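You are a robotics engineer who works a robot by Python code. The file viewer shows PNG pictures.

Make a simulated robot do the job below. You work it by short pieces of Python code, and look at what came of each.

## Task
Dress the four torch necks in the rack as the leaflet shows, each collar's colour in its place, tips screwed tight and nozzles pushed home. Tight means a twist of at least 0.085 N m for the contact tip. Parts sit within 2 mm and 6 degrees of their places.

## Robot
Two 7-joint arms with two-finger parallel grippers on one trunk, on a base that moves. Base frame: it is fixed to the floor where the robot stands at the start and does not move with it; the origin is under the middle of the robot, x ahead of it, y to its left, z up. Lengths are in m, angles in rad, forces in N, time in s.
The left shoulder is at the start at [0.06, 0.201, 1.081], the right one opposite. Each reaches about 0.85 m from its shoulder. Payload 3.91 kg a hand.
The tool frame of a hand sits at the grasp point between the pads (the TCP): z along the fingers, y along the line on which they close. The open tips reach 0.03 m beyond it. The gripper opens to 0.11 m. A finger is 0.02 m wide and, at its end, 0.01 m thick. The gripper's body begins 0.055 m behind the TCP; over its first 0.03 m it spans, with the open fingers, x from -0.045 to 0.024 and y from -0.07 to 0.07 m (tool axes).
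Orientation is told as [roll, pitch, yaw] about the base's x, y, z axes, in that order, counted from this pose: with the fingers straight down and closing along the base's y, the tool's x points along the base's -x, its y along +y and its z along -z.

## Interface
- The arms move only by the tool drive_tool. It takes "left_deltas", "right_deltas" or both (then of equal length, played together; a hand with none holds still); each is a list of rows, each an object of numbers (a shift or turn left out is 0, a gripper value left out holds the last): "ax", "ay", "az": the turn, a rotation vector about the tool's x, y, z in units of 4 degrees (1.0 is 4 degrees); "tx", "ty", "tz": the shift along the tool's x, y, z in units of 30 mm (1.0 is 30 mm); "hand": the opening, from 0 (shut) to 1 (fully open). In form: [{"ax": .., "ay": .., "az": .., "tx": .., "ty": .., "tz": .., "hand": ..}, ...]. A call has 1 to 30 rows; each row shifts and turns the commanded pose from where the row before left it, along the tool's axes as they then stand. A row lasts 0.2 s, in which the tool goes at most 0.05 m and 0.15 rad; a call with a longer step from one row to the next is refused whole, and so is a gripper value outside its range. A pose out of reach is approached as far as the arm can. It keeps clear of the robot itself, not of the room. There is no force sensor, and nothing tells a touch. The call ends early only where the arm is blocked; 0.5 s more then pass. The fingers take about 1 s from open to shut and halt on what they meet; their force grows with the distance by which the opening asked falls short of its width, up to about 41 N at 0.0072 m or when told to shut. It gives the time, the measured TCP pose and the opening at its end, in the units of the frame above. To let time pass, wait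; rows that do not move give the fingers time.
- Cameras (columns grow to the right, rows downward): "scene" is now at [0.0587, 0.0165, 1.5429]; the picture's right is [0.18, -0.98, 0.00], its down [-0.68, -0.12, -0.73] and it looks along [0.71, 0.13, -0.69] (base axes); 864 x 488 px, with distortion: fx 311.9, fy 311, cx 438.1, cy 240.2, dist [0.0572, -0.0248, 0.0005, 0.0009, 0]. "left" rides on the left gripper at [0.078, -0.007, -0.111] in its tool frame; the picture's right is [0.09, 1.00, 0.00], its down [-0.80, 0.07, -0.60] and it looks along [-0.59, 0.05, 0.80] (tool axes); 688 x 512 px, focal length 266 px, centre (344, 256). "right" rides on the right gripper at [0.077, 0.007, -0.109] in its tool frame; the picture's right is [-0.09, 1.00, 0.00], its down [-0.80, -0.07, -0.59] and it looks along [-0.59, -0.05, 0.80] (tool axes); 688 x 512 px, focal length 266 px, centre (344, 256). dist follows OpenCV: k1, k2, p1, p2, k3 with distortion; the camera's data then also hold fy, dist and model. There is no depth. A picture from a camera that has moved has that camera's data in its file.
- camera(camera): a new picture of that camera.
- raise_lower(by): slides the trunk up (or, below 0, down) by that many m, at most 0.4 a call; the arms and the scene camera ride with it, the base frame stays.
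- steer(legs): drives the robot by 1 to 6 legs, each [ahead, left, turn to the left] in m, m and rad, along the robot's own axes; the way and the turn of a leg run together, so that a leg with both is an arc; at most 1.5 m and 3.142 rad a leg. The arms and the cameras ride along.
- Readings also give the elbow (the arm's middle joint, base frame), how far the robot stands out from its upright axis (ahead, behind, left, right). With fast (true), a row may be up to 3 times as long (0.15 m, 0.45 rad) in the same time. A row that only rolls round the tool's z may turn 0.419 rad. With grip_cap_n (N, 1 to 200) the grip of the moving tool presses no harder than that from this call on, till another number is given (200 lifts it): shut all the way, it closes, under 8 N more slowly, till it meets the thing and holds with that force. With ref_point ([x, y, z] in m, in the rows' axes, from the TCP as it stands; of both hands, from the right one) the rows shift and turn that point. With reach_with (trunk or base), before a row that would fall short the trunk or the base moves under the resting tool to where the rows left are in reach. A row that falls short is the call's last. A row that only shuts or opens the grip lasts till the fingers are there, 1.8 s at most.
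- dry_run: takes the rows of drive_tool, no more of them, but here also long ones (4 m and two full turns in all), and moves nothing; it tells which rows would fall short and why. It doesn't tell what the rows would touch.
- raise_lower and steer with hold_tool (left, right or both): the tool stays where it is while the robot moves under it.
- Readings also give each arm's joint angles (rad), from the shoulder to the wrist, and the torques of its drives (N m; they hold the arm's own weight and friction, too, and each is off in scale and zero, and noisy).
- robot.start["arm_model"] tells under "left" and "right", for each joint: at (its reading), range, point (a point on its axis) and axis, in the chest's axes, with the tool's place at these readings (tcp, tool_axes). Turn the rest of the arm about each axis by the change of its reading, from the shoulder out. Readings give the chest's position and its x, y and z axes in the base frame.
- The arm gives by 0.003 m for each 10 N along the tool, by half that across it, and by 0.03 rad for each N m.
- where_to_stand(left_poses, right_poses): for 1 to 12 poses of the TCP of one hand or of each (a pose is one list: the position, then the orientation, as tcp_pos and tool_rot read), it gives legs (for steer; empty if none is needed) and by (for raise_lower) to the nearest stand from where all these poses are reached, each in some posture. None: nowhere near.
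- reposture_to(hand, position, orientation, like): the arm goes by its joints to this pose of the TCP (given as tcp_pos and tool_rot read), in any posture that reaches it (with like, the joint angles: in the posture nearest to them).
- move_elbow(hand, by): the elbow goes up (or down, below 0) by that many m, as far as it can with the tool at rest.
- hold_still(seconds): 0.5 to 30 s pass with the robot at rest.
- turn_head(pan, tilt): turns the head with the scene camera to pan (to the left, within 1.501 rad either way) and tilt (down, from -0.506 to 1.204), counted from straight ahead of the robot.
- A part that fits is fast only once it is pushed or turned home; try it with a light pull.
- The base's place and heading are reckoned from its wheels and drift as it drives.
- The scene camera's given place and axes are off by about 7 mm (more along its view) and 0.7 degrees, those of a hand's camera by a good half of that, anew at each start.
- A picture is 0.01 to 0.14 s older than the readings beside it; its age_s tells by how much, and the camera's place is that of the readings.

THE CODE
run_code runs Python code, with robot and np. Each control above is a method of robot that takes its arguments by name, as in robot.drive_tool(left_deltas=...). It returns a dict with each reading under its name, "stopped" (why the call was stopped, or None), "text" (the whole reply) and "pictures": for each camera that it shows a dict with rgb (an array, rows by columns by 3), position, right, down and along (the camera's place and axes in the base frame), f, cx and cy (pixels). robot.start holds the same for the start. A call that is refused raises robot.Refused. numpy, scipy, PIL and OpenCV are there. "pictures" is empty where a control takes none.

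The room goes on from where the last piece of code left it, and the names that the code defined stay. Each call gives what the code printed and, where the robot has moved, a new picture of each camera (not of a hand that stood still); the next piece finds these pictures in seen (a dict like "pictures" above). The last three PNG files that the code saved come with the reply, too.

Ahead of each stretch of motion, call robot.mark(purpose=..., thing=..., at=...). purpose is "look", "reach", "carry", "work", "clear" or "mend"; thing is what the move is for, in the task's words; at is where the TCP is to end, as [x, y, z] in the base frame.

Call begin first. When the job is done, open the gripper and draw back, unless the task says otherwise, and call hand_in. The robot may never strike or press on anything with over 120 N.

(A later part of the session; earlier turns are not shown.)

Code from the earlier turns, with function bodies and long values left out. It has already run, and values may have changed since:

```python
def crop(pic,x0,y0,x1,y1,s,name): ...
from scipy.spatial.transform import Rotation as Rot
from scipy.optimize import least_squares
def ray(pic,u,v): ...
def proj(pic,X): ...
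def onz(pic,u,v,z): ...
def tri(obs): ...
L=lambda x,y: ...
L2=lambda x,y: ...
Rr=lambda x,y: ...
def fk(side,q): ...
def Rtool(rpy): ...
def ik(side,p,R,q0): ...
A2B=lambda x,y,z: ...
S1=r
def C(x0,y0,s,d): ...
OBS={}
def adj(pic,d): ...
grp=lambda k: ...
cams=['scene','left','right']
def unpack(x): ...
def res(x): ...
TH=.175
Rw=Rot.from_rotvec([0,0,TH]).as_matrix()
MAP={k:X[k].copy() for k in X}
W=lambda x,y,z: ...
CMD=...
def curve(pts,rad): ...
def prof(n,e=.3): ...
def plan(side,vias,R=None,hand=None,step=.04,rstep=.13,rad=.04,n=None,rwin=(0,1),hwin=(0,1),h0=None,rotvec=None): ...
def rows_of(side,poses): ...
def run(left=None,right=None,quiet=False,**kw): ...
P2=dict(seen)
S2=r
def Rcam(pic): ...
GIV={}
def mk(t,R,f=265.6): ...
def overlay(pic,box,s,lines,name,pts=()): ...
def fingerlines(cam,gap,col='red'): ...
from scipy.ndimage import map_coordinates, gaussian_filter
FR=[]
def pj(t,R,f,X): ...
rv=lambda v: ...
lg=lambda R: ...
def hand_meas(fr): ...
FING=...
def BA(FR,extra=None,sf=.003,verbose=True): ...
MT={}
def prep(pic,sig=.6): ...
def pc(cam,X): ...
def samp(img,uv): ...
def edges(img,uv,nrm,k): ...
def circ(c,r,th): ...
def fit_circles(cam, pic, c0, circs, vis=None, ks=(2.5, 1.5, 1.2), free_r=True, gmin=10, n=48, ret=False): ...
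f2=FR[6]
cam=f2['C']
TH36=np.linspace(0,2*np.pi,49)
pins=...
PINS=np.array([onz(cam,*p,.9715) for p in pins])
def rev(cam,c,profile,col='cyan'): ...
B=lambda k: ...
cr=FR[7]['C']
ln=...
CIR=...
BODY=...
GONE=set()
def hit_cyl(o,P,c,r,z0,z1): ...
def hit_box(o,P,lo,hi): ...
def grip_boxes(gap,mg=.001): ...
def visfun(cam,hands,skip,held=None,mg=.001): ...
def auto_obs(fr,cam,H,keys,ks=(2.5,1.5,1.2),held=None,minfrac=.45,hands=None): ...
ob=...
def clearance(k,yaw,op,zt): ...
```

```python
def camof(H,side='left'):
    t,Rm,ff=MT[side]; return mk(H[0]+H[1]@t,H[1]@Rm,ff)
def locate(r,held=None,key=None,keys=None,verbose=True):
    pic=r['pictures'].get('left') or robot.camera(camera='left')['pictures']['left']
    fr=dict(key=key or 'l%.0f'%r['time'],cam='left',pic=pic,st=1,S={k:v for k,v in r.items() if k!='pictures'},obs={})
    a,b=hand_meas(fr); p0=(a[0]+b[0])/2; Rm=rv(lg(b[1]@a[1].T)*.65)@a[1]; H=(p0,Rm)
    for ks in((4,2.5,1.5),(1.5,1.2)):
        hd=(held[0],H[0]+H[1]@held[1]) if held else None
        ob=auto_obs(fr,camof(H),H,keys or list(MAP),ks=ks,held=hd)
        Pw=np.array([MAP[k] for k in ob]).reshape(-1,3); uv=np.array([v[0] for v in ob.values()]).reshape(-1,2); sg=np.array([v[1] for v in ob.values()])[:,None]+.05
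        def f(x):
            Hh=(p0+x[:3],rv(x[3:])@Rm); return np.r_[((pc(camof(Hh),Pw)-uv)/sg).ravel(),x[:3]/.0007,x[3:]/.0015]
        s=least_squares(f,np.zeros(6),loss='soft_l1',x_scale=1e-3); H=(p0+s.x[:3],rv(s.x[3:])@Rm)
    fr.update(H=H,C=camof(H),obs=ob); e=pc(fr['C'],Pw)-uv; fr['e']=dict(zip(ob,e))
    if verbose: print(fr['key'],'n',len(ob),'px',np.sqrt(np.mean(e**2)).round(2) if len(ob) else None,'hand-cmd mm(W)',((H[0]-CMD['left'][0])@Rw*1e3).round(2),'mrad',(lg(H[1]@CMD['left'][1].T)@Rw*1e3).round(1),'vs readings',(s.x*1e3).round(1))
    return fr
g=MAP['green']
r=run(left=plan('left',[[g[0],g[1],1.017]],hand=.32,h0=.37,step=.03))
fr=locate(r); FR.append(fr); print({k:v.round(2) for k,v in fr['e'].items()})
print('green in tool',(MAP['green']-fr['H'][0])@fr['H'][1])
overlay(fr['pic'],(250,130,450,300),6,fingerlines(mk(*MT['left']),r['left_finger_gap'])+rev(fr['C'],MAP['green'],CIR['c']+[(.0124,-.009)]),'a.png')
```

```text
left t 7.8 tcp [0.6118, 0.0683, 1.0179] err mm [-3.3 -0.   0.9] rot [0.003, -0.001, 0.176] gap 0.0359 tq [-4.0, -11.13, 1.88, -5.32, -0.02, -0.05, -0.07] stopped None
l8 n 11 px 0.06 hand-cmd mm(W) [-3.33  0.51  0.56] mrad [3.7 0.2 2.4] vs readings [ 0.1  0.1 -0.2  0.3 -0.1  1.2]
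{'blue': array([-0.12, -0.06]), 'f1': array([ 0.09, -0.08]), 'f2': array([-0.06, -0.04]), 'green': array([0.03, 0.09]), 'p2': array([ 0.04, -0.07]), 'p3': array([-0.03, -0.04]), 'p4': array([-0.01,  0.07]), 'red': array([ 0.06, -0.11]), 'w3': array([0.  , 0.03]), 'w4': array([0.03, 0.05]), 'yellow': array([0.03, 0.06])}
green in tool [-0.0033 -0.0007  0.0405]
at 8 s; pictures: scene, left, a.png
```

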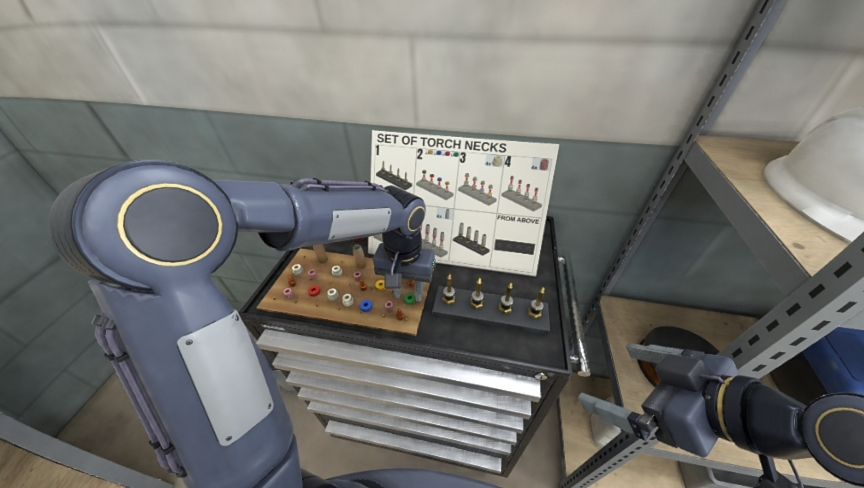

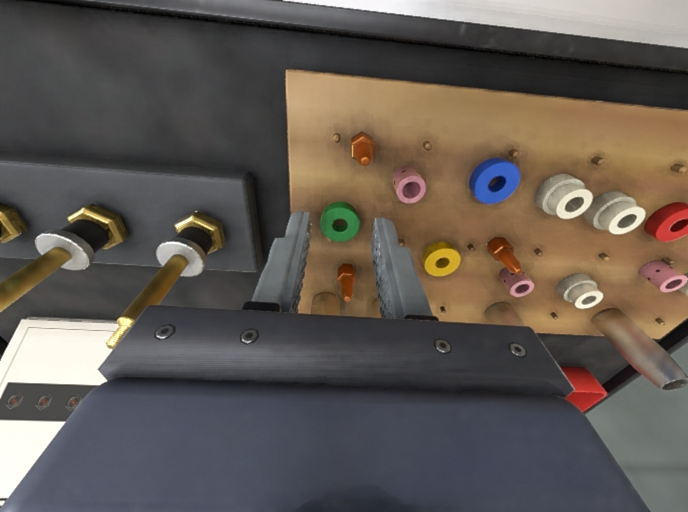

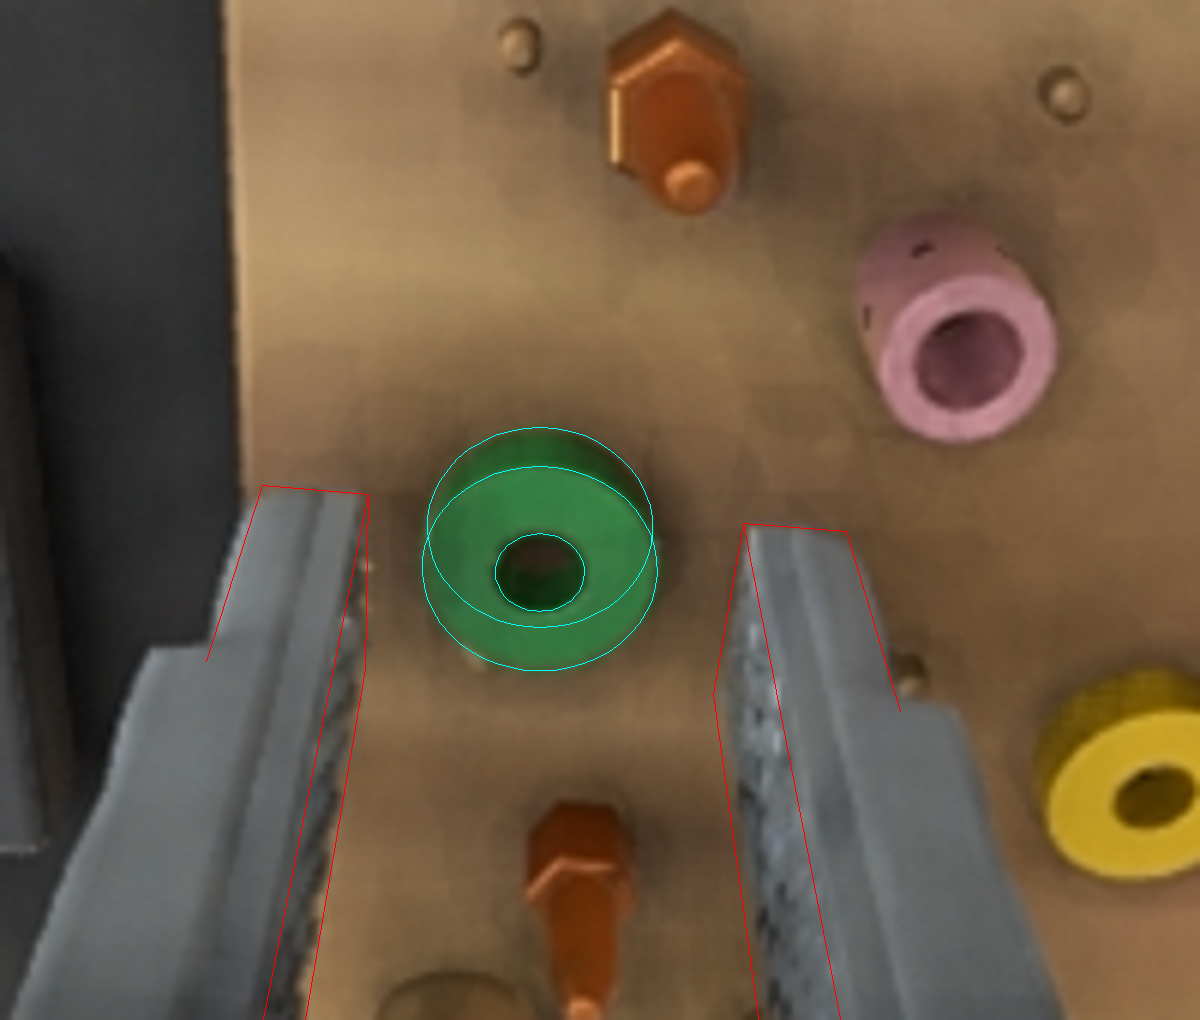

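```python
print('l2 hand', FR[6]['H'][0], lg(FR[6]['H'][1]@Rtool([0,0,TH]).T))
def rebase(fr,rot=True):
    CMD['left']=[fr['H'][0].copy(),fr['H'][1].copy() if rot else CMD['left'][1]]
rebase(fr)
r=run(left=plan('left',[[g[0],g[1],1.010],[g[0],g[1],1.0005]],R=Rtool([0,0,TH]),step=.008,rad=.004))
fr=locate(r); FR.append(fr)
print('green in tool',(MAP['green']-fr['H'][0])@fr['H'][1], r['left_joint angles'])
overlay(fr['pic'],(270,170,420,300),7,fingerlines(mk(*MT['left']),r['left_finger_gap'])+rev(fr['C'],MAP['green'],CIR['c']+[(.0124,-.009)]),'a.png')
```

```text
l2 hand [0.6119 0.0663 1.1206] [-0.      0.0047  0.0015]
left t 8.6 tcp [0.6151, 0.0691, 1.0] err mm [ 0.   0.8 -0.5] rot [-0.005, -0.001, 0.175] gap 0.0359 tq [-4.25, -11.9, 2.16, -4.96, -0.07, -0.07, -0.02] stopped None
l9 n 8 px 0.06 hand-cmd mm(W) [-0.04  0.77 -0.16] mrad [-4.5 -0.2  1.8] vs readings [ 0.4 -0.   0.2  2.  -0.1  0.2]
green in tool [-0.     -0.0007  0.0233] [-0.155, 0.473, 0.037, 1.773, -0.424, 1.005, 0.438]
at 9 s; pictures: scene, left, a.png
```

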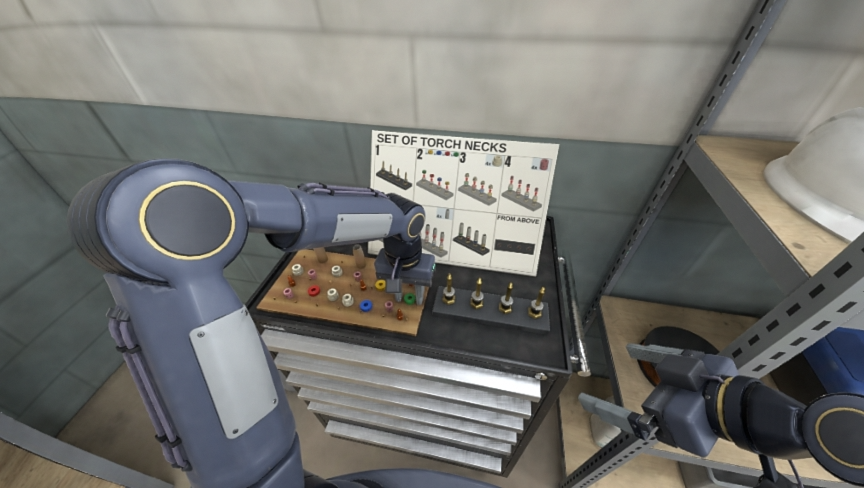

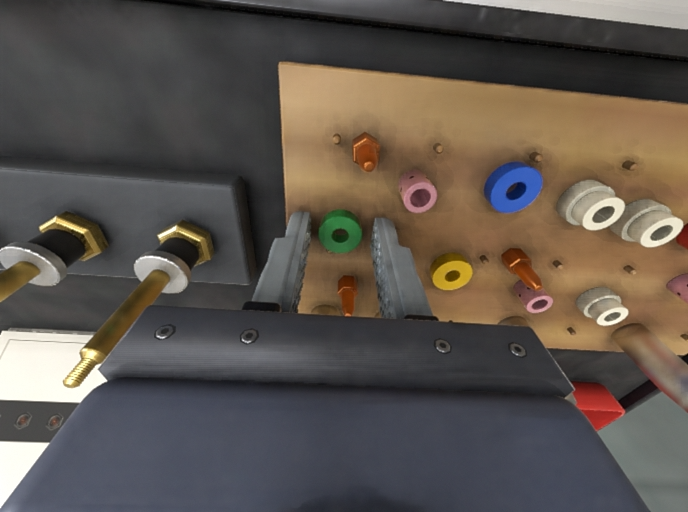

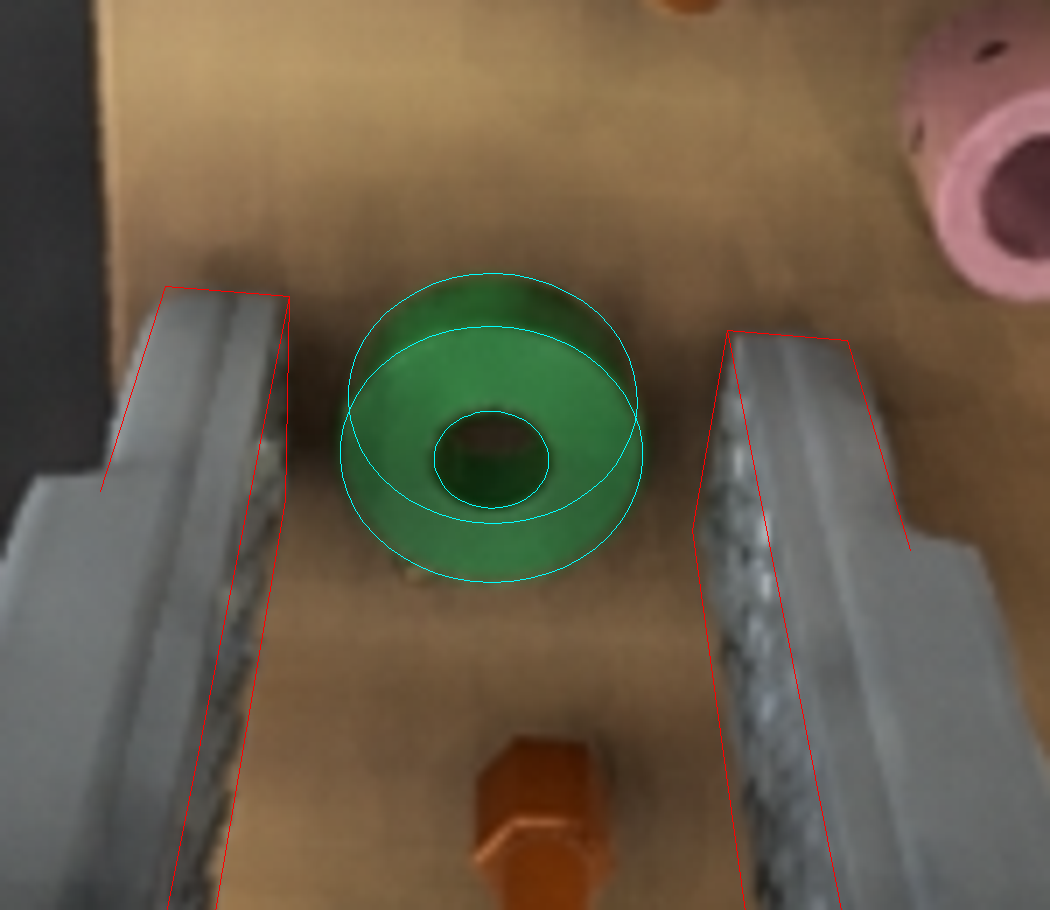

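```python
CMD['left'][1]=rv(Rw@np.array([-3.7,-.2,-2.4])*1e-3)@CMD['left'][1]
def grip(h,cap=None):
    kw={} if cap is None else dict(grip_cap_n=cap)
    return run(left=[(CMD['left'][0],CMD['left'][1],h)],**kw)
def inhand(fr,kind,ptool,ks=(3,1.5,1.2),circs=None):
    # the held part's top centre in the tool frame, from its top face; its height in the hand is kept
    H=fr['H']; c0=H[0]+H[1]@ptool
    vis=visfun(fr['C'],[(H,fr['S']['left_finger_gap'])],None,mg=.0006)
    c,rr,q,pts=fit_circles(fr['C'],fr['pic'],c0,circs or CIR[kind],vis,ks=ks,ret=True)
    return c,(c-H[0])@H[1],rr,q,pts
r=grip(0,15); GONE.add('green')
pt=(MAP['green']-fr['H'][0])@fr['H'][1]
fr=locate(r,held=('green',pt))
c,pt,rr,q,pts=inhand(fr,'c',(MAP['green']-fr['H'][0])@fr['H'][1]); print(c-MAP['green'],pt,rr,q)
overlay(fr['pic'],(280,180,410,290),8,fingerlines(mk(*MT['left']),r['left_finger_gap'])+rev(fr['C'],c,CIR['c']+[(.0124,-.009)]),'a.png',[(pts,'yellow')])
```

```text
left t 10.4 tcp [0.6149, 0.0673, 1.0002] err mm [-0.2 -1.  -0.3] rot [-0.002, 0.006, 0.169] gap 0.0243 tq [-4.83, -10.63, 2.13, -4.99, 0.08, 0.08, 0.04] stopped None
l10 n 7 px 0.06 hand-cmd mm(W) [0.11 0.01 0.17] mrad [ 1.6  6.4 -1.2] vs readings [ 0.   0.2  0.1 -0.1 -0.4  1.2]
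[-0.0004 -0.0002  0.    ] [ 0.0004 -0.0001  0.0237] [0.0123 0.0049] (0.84375, 0.07548172418869345)
at 10 s; pictures: scene, left, a.png
```

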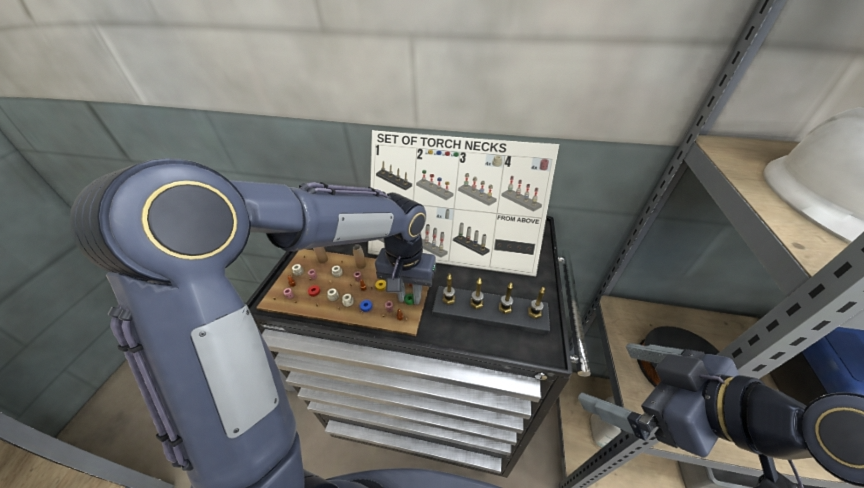

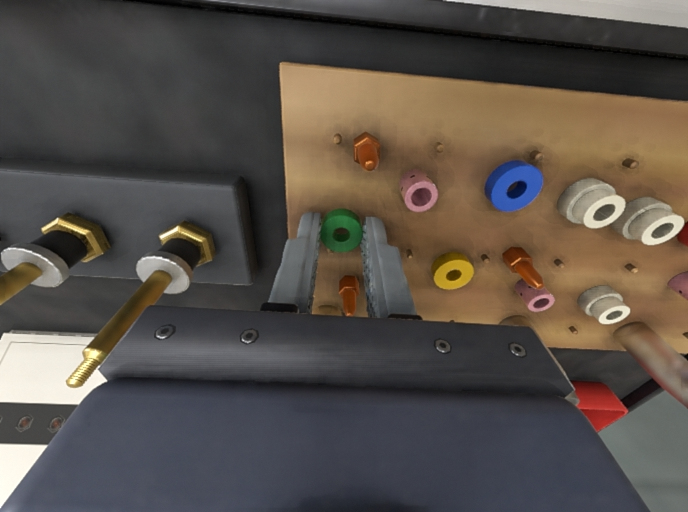

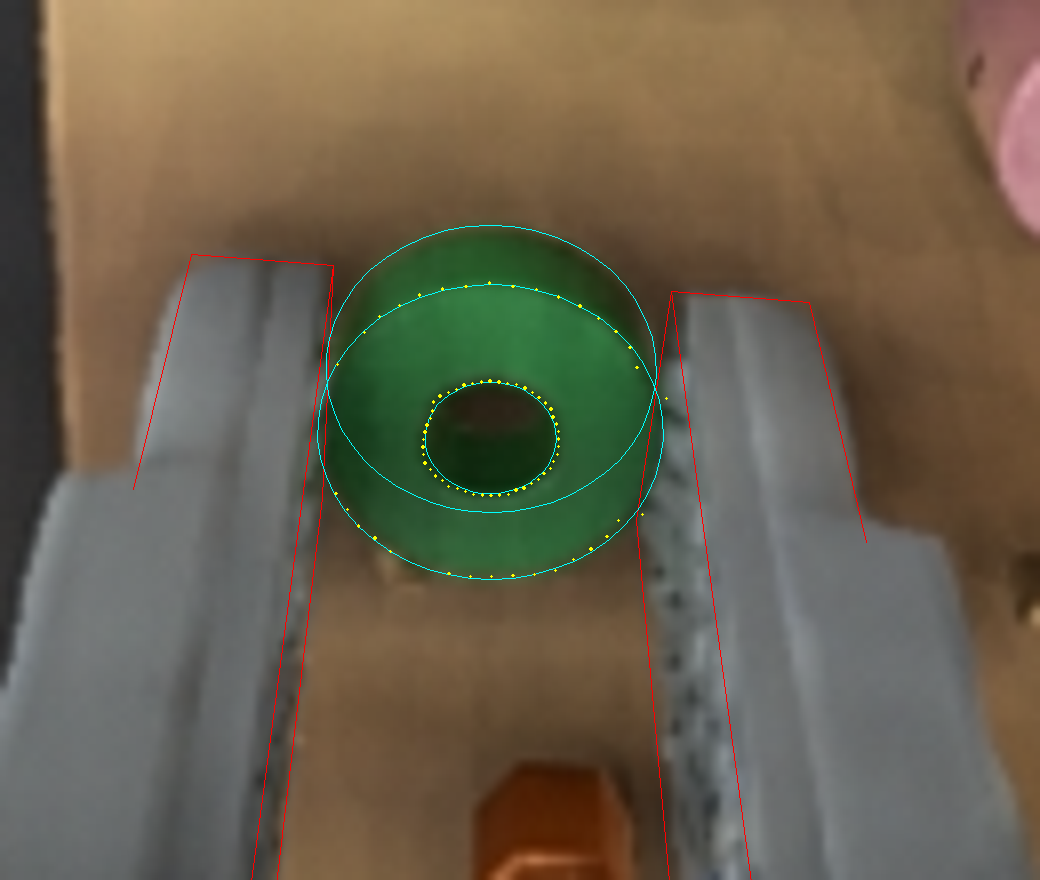

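```python
FR.append(fr)
RD=Rtool([0,0,TH])
def neck(i): return (MAP['f%d'%i]+MAP['s%d'%i])/2
def over(i,pt,ztop,R):   # TCP that puts the held part's top centre on neck i's axis at height ztop
    return np.r_[neck(i)[:2],ztop]-R@pt
ZS=1.0635
tg=over(1,pt,ZS+.004+.009,RD)
robot.mark(purpose='carry',thing='green collar',at=[float(v) for v in over(1,pt,MAP['f1'][2]+.009,RD)])
p=CMD['left'][0]
r=run(left=plan('left',[[p[0],p[1],tg[2]+.014],[tg[0],tg[1],tg[2]+.014],tg],R=RD,rad=[.045,.014],step=.03))
fr=locate(r,held=('green',pt)); FR.append(fr); print({k:v.round(2) for k,v in fr['e'].items()})
c,pt2,rr,q,pts=inhand(fr,'c',pt); print('off neck mm (W)',(c-neck(1))@Rw*1e3,pt2,rr,q)
def neckl(cam,i,col='lime'): return rev(cam,np.r_[neck(i)[:2],MAP['f1'][2]],[(.0118,0),(.004,0),(.004,.043),(.0025,.045),(.0025,.0535)],col)
overlay(fr['pic'],(270,130,420,290),7,rev(fr['C'],c,CIR['c']+[(.0124,-.009)])+neckl(fr['C'],1),'a.png',[(pts,'yellow')])
def side(i,lines=lambda cam:[],name='b.png',s=12,zc=1.055,hw=30,hh=45):
    pic=robot.camera(camera='right')['pictures']['right']; cam=FR[7]['C']; u,v=pc(cam,np.r_[neck(i)[:2],zc])[0].astype(int)
    im=overlay(pic,(u-hw,v-hh,u+hw,v+hh),s,lines(cam),None).rotate(180)
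    if name: im.save(name)
    return pic,im
side(1,lambda cam:rev(cam,c,[(.0124,0),(.0124,-.009)]))
```

```text
left t 12.6 tcp [0.6411, -0.0144, 1.1] err mm [ 1.  -0.7 -0.2] rot [-0.001, -0.002, 0.172] gap 0.0243 tq [-4.0, -12.44, 2.07, -5.88, 0.03, -0.05, -0.07] stopped None
l13 n 12 px 0.07 hand-cmd mm(W) [ 0.21  0.13 -0.26] mrad [ 1.  -0.9 -2.9] vs readings [-0.7  0.6 -0.3  2.1 -0.5  0.3]
{'blue': array([-0.13, -0.01]), 'f1': array([ 0.03, -0.09]), 'f2': array([ 0. , -0.1]), 'f3': array([ 0.03, -0.09]), 'f4': array([-0.01,  0.14]), 'n4': array([ 0.17, -0.14]), 'p3': array([0.02, 0.03]), 'p4': array([-0.04,  0.01]), 'w2': array([0.05, 0.02]), 'w3': array([-0.01, -0.02]), 'w4': array([0.03, 0.03]), 'yellow': array([0.06, 0.05])}
off neck mm (W) [ 0.221   0.154  40.2473] [ 0.0004 -0.0001  0.0237] [0.0123 0.0049] (0.75, 0.09221472381359536)
at 13 s; pictures: scene, left, a.png, b.png
```

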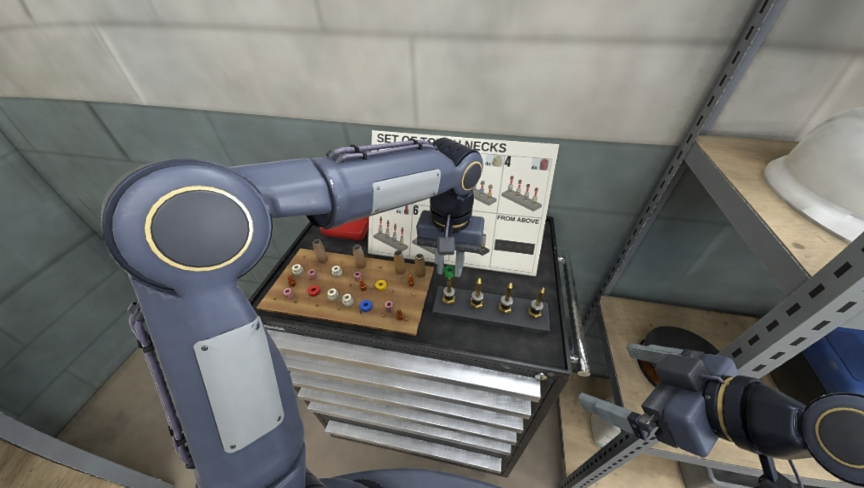

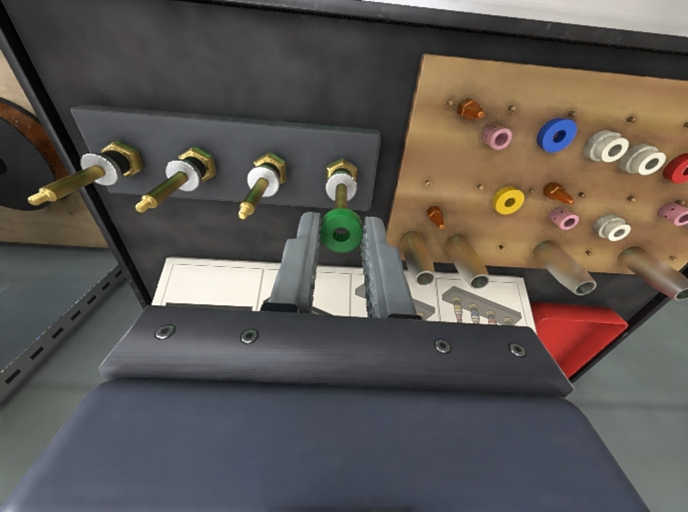

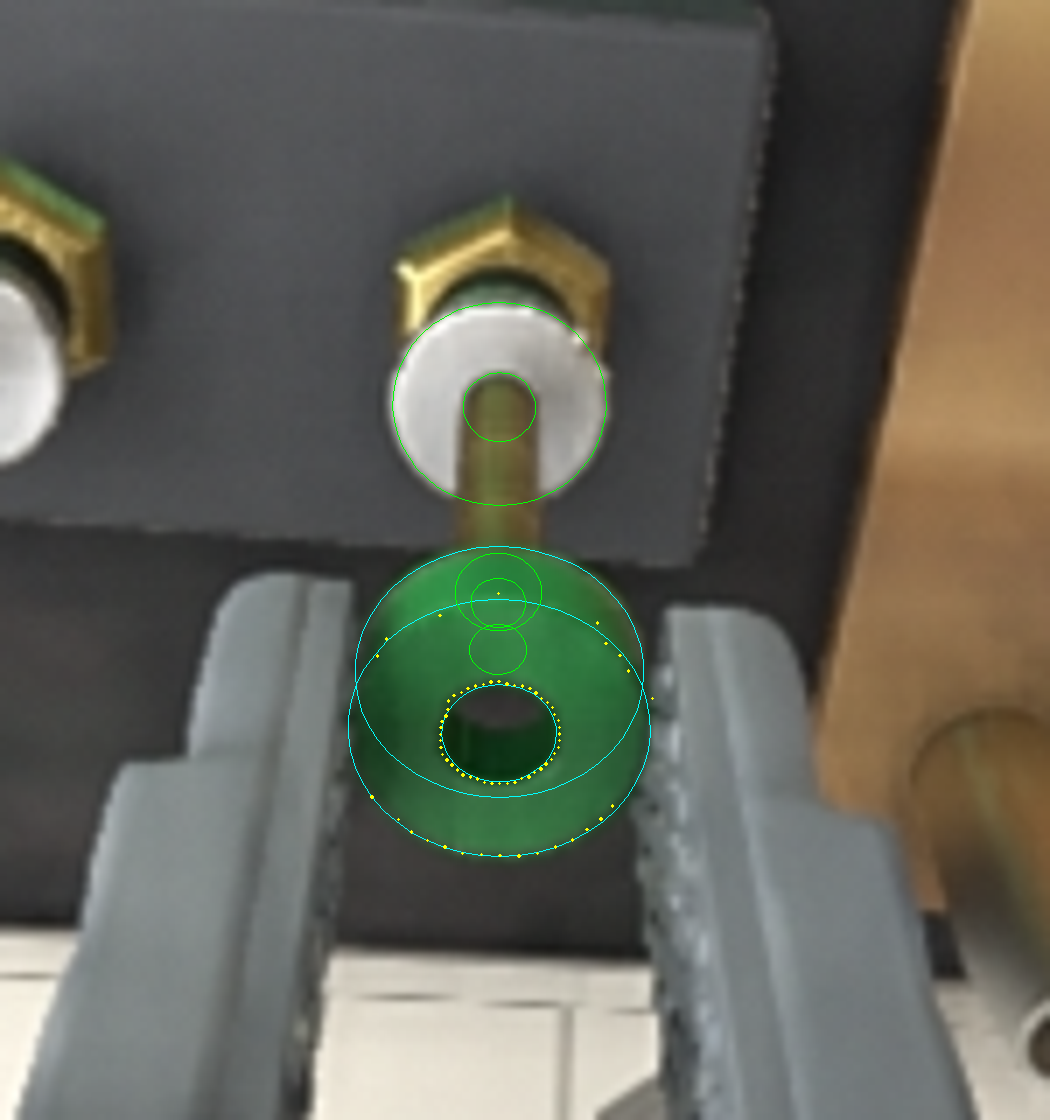

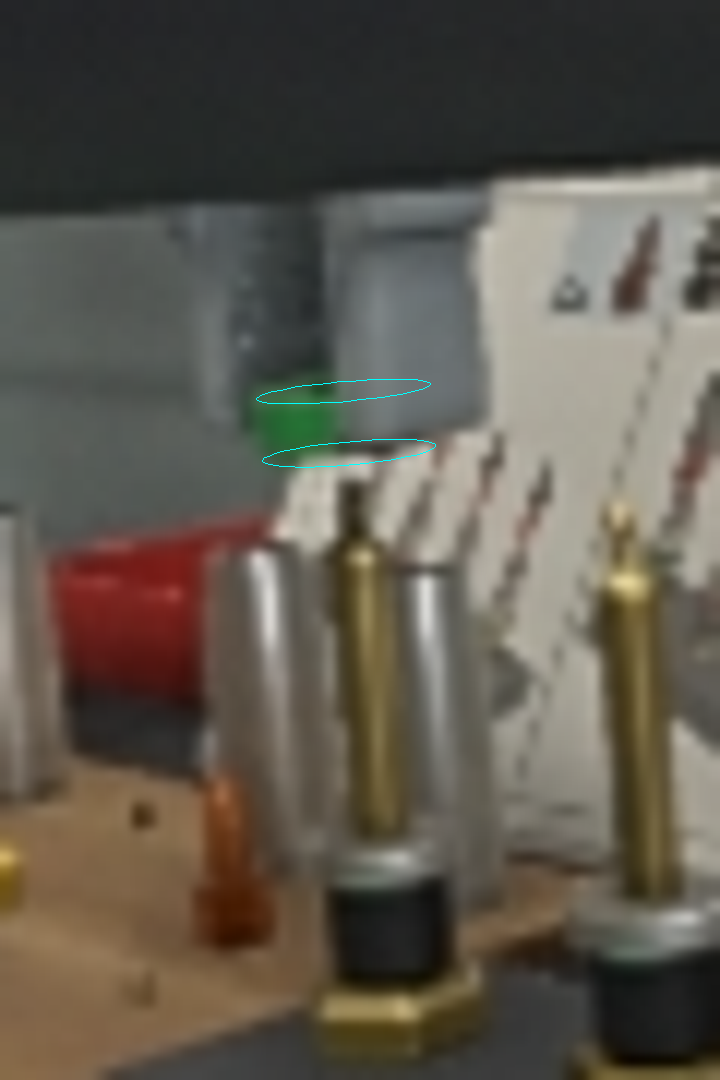

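```python
def descend(c,i,ztop,steps,lead=None):
    # shift the command by what is needed to bring the held part's top centre from c to the axis, then straight down
    p,R=CMD['left']; d=np.r_[neck(i)[:2],ztop]-c; zs=[];z=0
    for lim,st in steps:
        while z<min(lim,-d[2])-1e-6: z=min(z+st,-d[2]); zs.append(z)
    return [(p+[d[0],d[1],-z],R,None) for z in zs]
ZF=MAP['f1'][2]
r=run(left=descend(c,1,ZF+.0088,[(.004,.002),(.02,.004),(.048,.008),(1,.004)]))
fr=locate(r,held=('green',pt)); FR.append(fr)
c,pt2,rr,q,pts=inhand(fr,'c',pt,circs=CIR['C']); print('off neck mm (W)',(c-MAP['f1'])@Rw*1e3,pt2,rr,q)
overlay(fr['pic'],(270,150,420,310),7,rev(fr['C'],c,CIR['c']+[(.0124,-.009)])+neckl(fr['C'],1),'a.png',[(pts,'yellow')])
side(1,lambda cam:rev(cam,c,[(.0124,0),(.0124,-.009)]),zc=1.03)
```

```text
left t 15.3 tcp [0.6409, -0.0143, 1.0431] err mm [ 1.  -0.4  1. ] rot [-0.002, -0.002, 0.172] gap 0.0243 tq [-4.02, -11.6, 1.71, -5.12, -0.09, 0.18, -0.01] stopped None
l15 n 8 px 0.06 hand-cmd mm(W) [-0.05  0.57  0.51] mrad [-0.6 -2.3 -3.1] vs readings [-0.7  0.4 -1.   0.6 -0.6 -1. ]
off neck mm (W) [-0.172   0.3231  9.5655] [ 0.0004 -0.0002  0.0237] [0.012] (0.22916666666666666, 0.04209812945276377)
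at 15 s; pictures: scene, left, a.png, b.png
```

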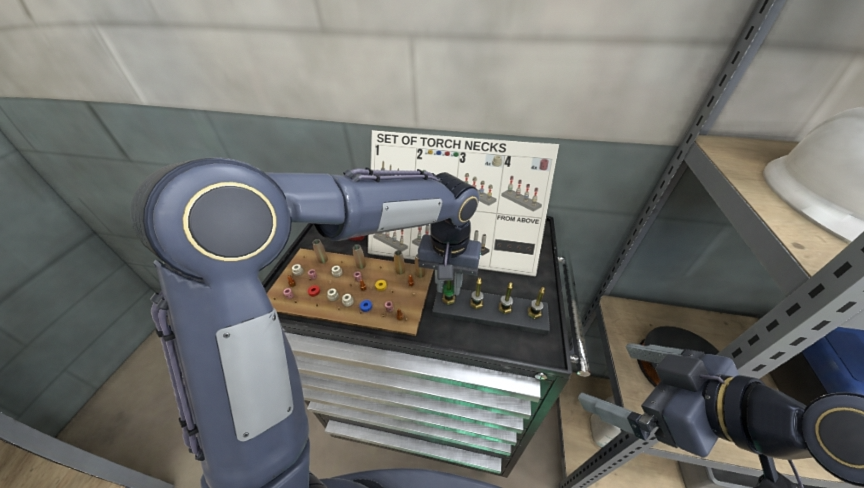

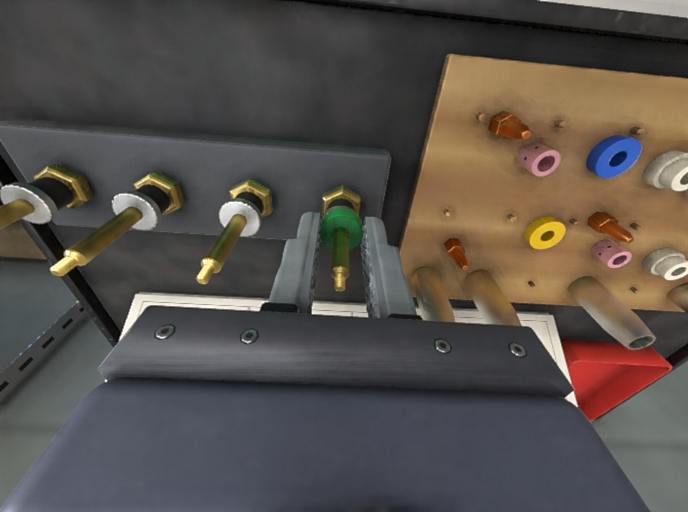

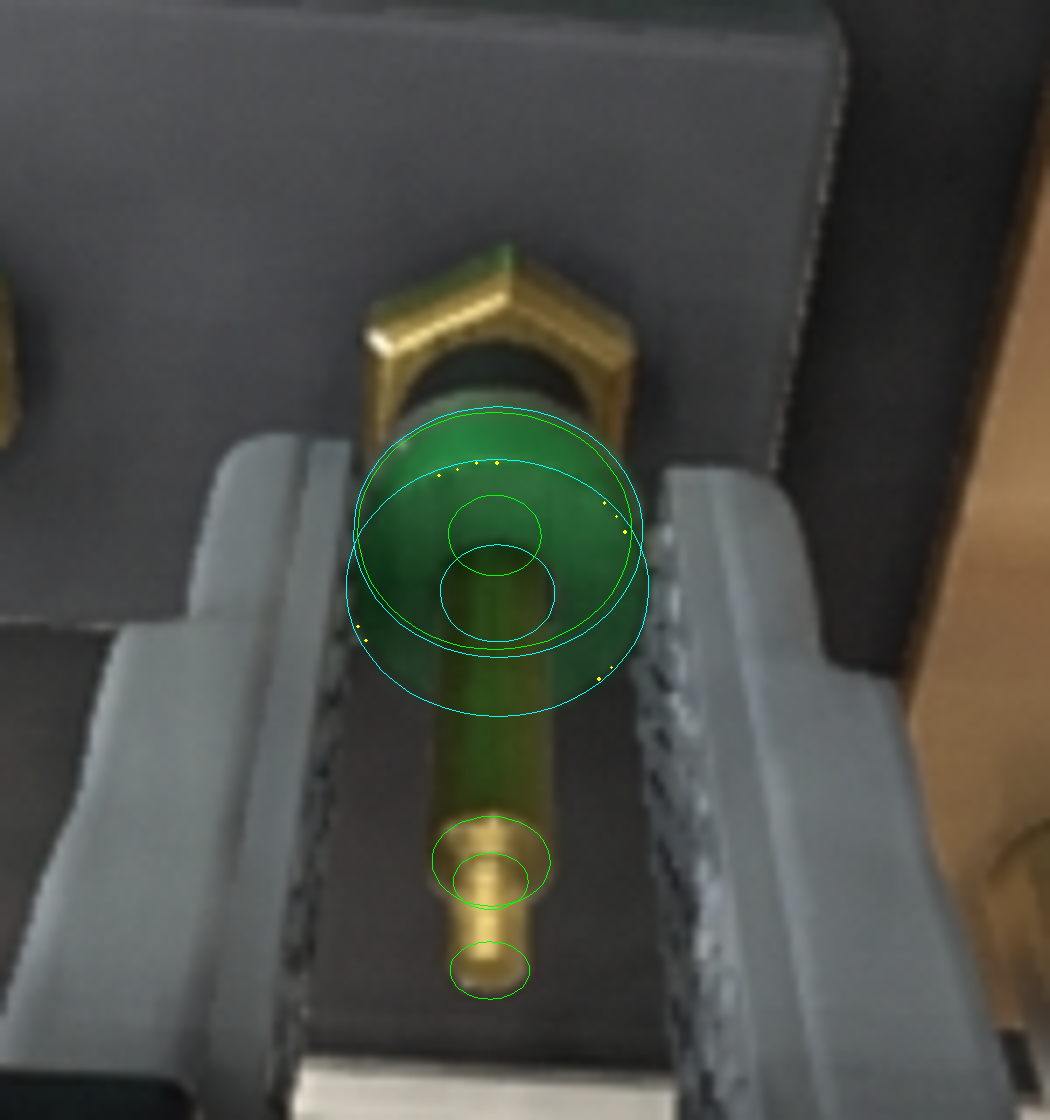

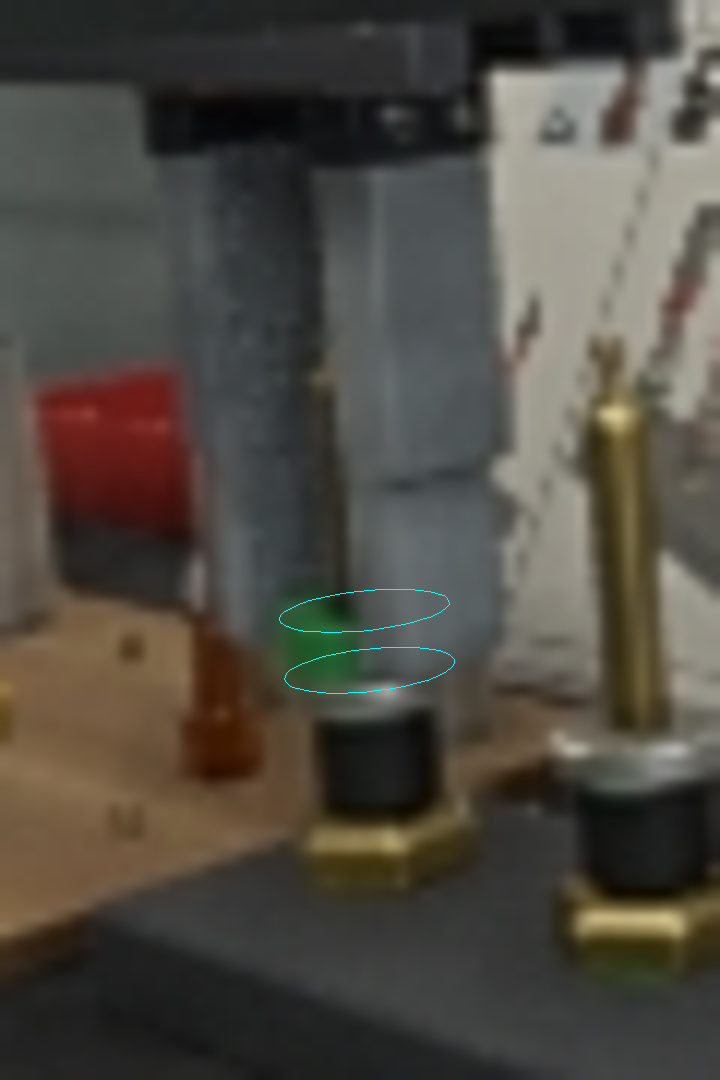

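```python
def seat(key,i,z): MAP[key]=np.r_[neck(i)[:2],z]
def release(op,thing):
    p,R=CMD['left']; robot.mark(purpose='clear',thing=thing,at=[float(p[0]),float(p[1]),float(p[2]+.06)])
    return run(left=[(p,R,op)],quiet=True)
def goto_part(k,thing,yaw,zt,zup,op=None,op0=None):
    g=MAP[k]; p=CMD['left'][0]; robot.mark(purpose='reach',thing=thing,at=[float(g[0]),float(g[1]),float(zt)])
    zg=max(zt+.075,1.085)
    vias=[[p[0],p[1],zup],[g[0],g[1],zg],[g[0],g[1],zt]]
    return run(left=plan('left',vias,R=Rtool([0,0,TH+yaw]),rad=[.02,.05],step=.04,rwin=(.15,.8),hand=op,h0=op0,hwin=(.2,.6)))
def show(fr,k,name='a.png',box=(270,170,420,300),extra=[]):
    ln=fingerlines(mk(*MT['left']),fr['S']['left_finger_gap'])+extra
    if k:
        for r_,a,b in BODY[grp(k)]: ln+=rev(fr['C'],MAP[k],[(r_,a),(r_,b)])
    return overlay(fr['pic'],box,6,ln,name)
release(.32,'green collar'); seat('C1',1,ZF+.009)
r=goto_part('red','red collar',0,1.001,1.125)
fr=locate(r); FR.append(fr); print('in tool',(MAP['red']-fr['H'][0])@fr['H'][1]); show(fr,'red'); side(1,lambda cam:rev(cam,MAP['C1'],[(.0124,0),(.0124,-.009)]),zc=1.03);
```

```text
left t 20.2 tcp [0.5589, 0.2783, 1.0014] err mm [ 0.4 -0.2  0.4] rot [-0.002, -0.002, 0.172] gap 0.0352 tq [-4.22, -11.45, 1.58, -5.56, 0.07, 0.08, -0.05] stopped None
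l20 n 5 px 0.04 hand-cmd mm(W) [ 0.36 -0.69  0.1 ] mrad [-1.3 -0.8 -2.8] vs readings [-0.2 -0.6  0.2 -0.2 -0.4  0.8]
in tool [0.0004 0.0007 0.0241]
at 20 s; pictures: scene, left, a.png, b.png
```

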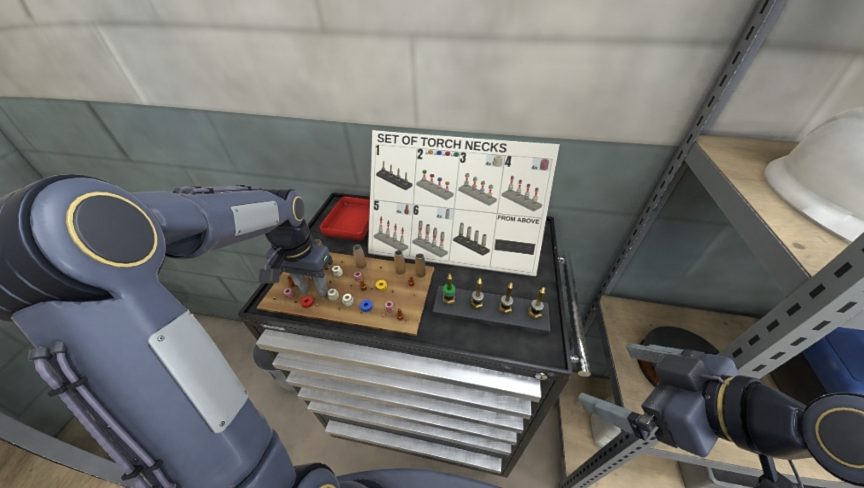

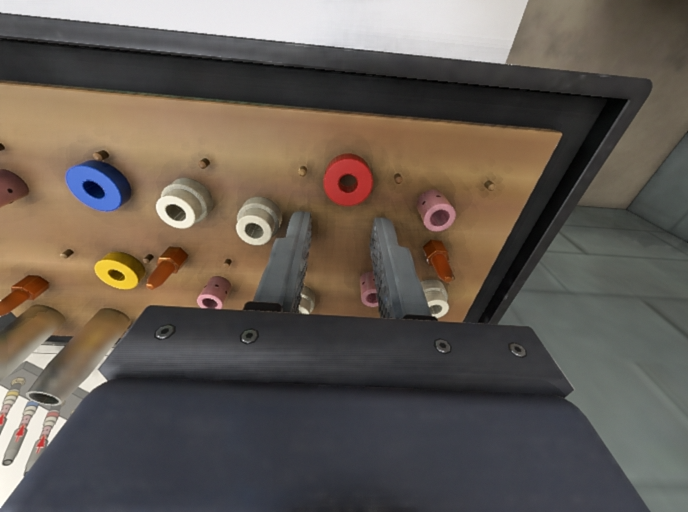

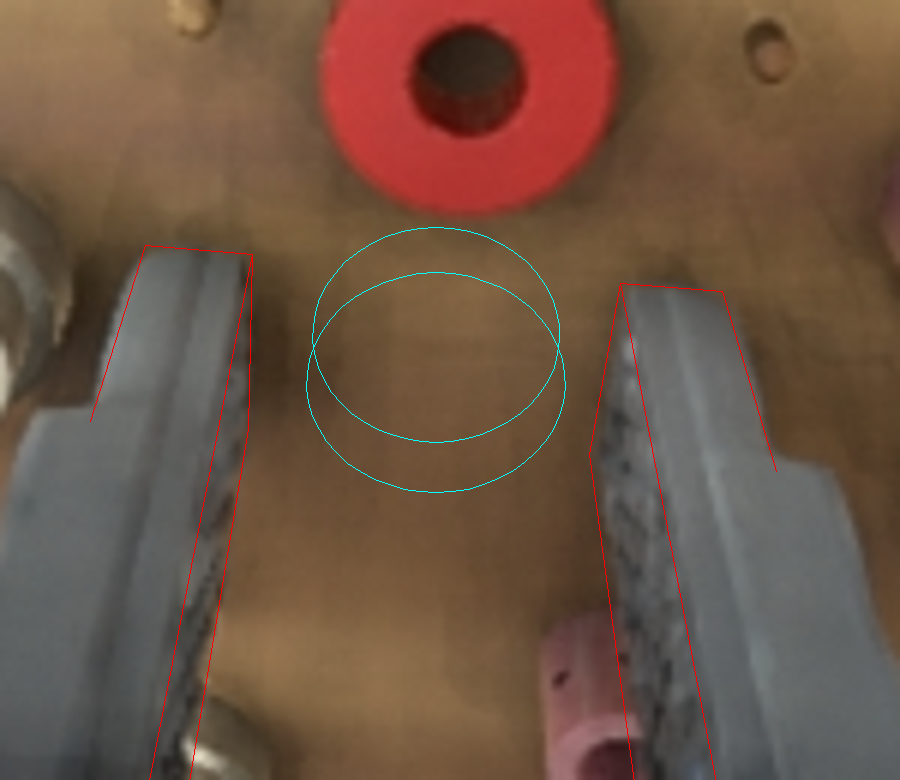

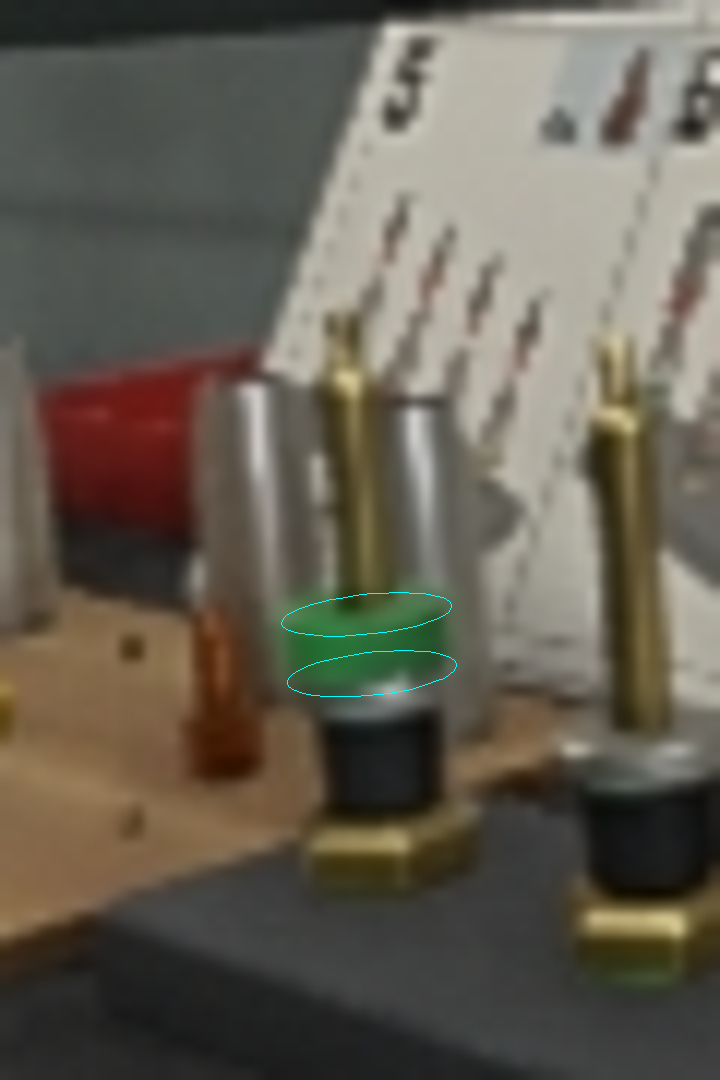

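```python
old=MAP['red'].copy()
c0=onz(fr['C'],348,183,old[2]); c,rr,q=fit_circles(fr['C'],fr['pic'],c0,CIR['c']); print(c@Rw,(c-old)@Rw,rr,q); MAP['red']=c
for f in FR:
    if 'red' in f['obs']: f['obs']['c_red0']=f['obs'].pop('red')
MAP['c_red0']=old; GONE.add('c_red0')
def allparts(cam,col='cyan'):
    ln=[]
    for k in MAP:
        if k in GONE or grp(k) not in BODY or (MAP[k]-cam['position'])@cam['along']<.04: continue
        r_,a,b=BODY[grp(k)][-1]; ln+=rev(cam,MAP[k],[(r_ if grp(k) not in 'tT' else .002,b)],col)
    return ln
overlay(fr['pic'],(0,110,560,420),2.6,allparts(fr['C']),'a.png',[(pc(fr['C'],PINS),'red')])
a=crop(P2['scene'],250,230,450,345,6,'b.png'); crop(seen['scene'],250,230,450,345,6,'c.png')
print([(round(y,1),clearance('red',TH+y,.034,.970)) for y in np.arange(-1.6,1.7,.2)])
```

```text
[0.5679 0.1772 0.977 ] [-0.0306  0.0001  0.    ] [0.0123 0.0049] (1.0, 0.0890710503295255)
[(np.float64(-1.6), (np.float64(11.3), 'pin')), (np.float64(-1.4), (np.float64(10.6), 'pin')), (np.float64(-1.2), (np.float64(8.9), 'pin')), (np.float64(-1.0), (np.float64(6.4), 'pin')), (np.float64(-0.8), (np.float64(3.1), 'pin')), (np.float64(-0.6), (np.float64(-0.7), 'pin')), (np.float64(-0.4), (np.float64(-1.5), 'pin')), (np.float64(-0.2), (np.float64(-1.5), 'pin')), (np.float64(-0.0), (np.float64(-1.5), 'pin')), (np.float64(0.2), (np.float64(-1.5), 'pin')), (np.float64(0.4), (np.float64(-1.5), 'pin')), (np.float64(0.6), (np.float64(1.1), 'pin')), (np.float64(0.8), (np.float64(5.6), 'pin')), (np.float64(1.0), (np.float64(8.8), 'pin')), (np.float64(1.2), (np.float64(10.5), 'pin')), (np.float64(1.4), (np.float64(11.3), 'pin')), (np.float64(1.6), (np.float64(11.2), 'pin'))]
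at 20 s; pictures: a.png, b.png, c.png
```

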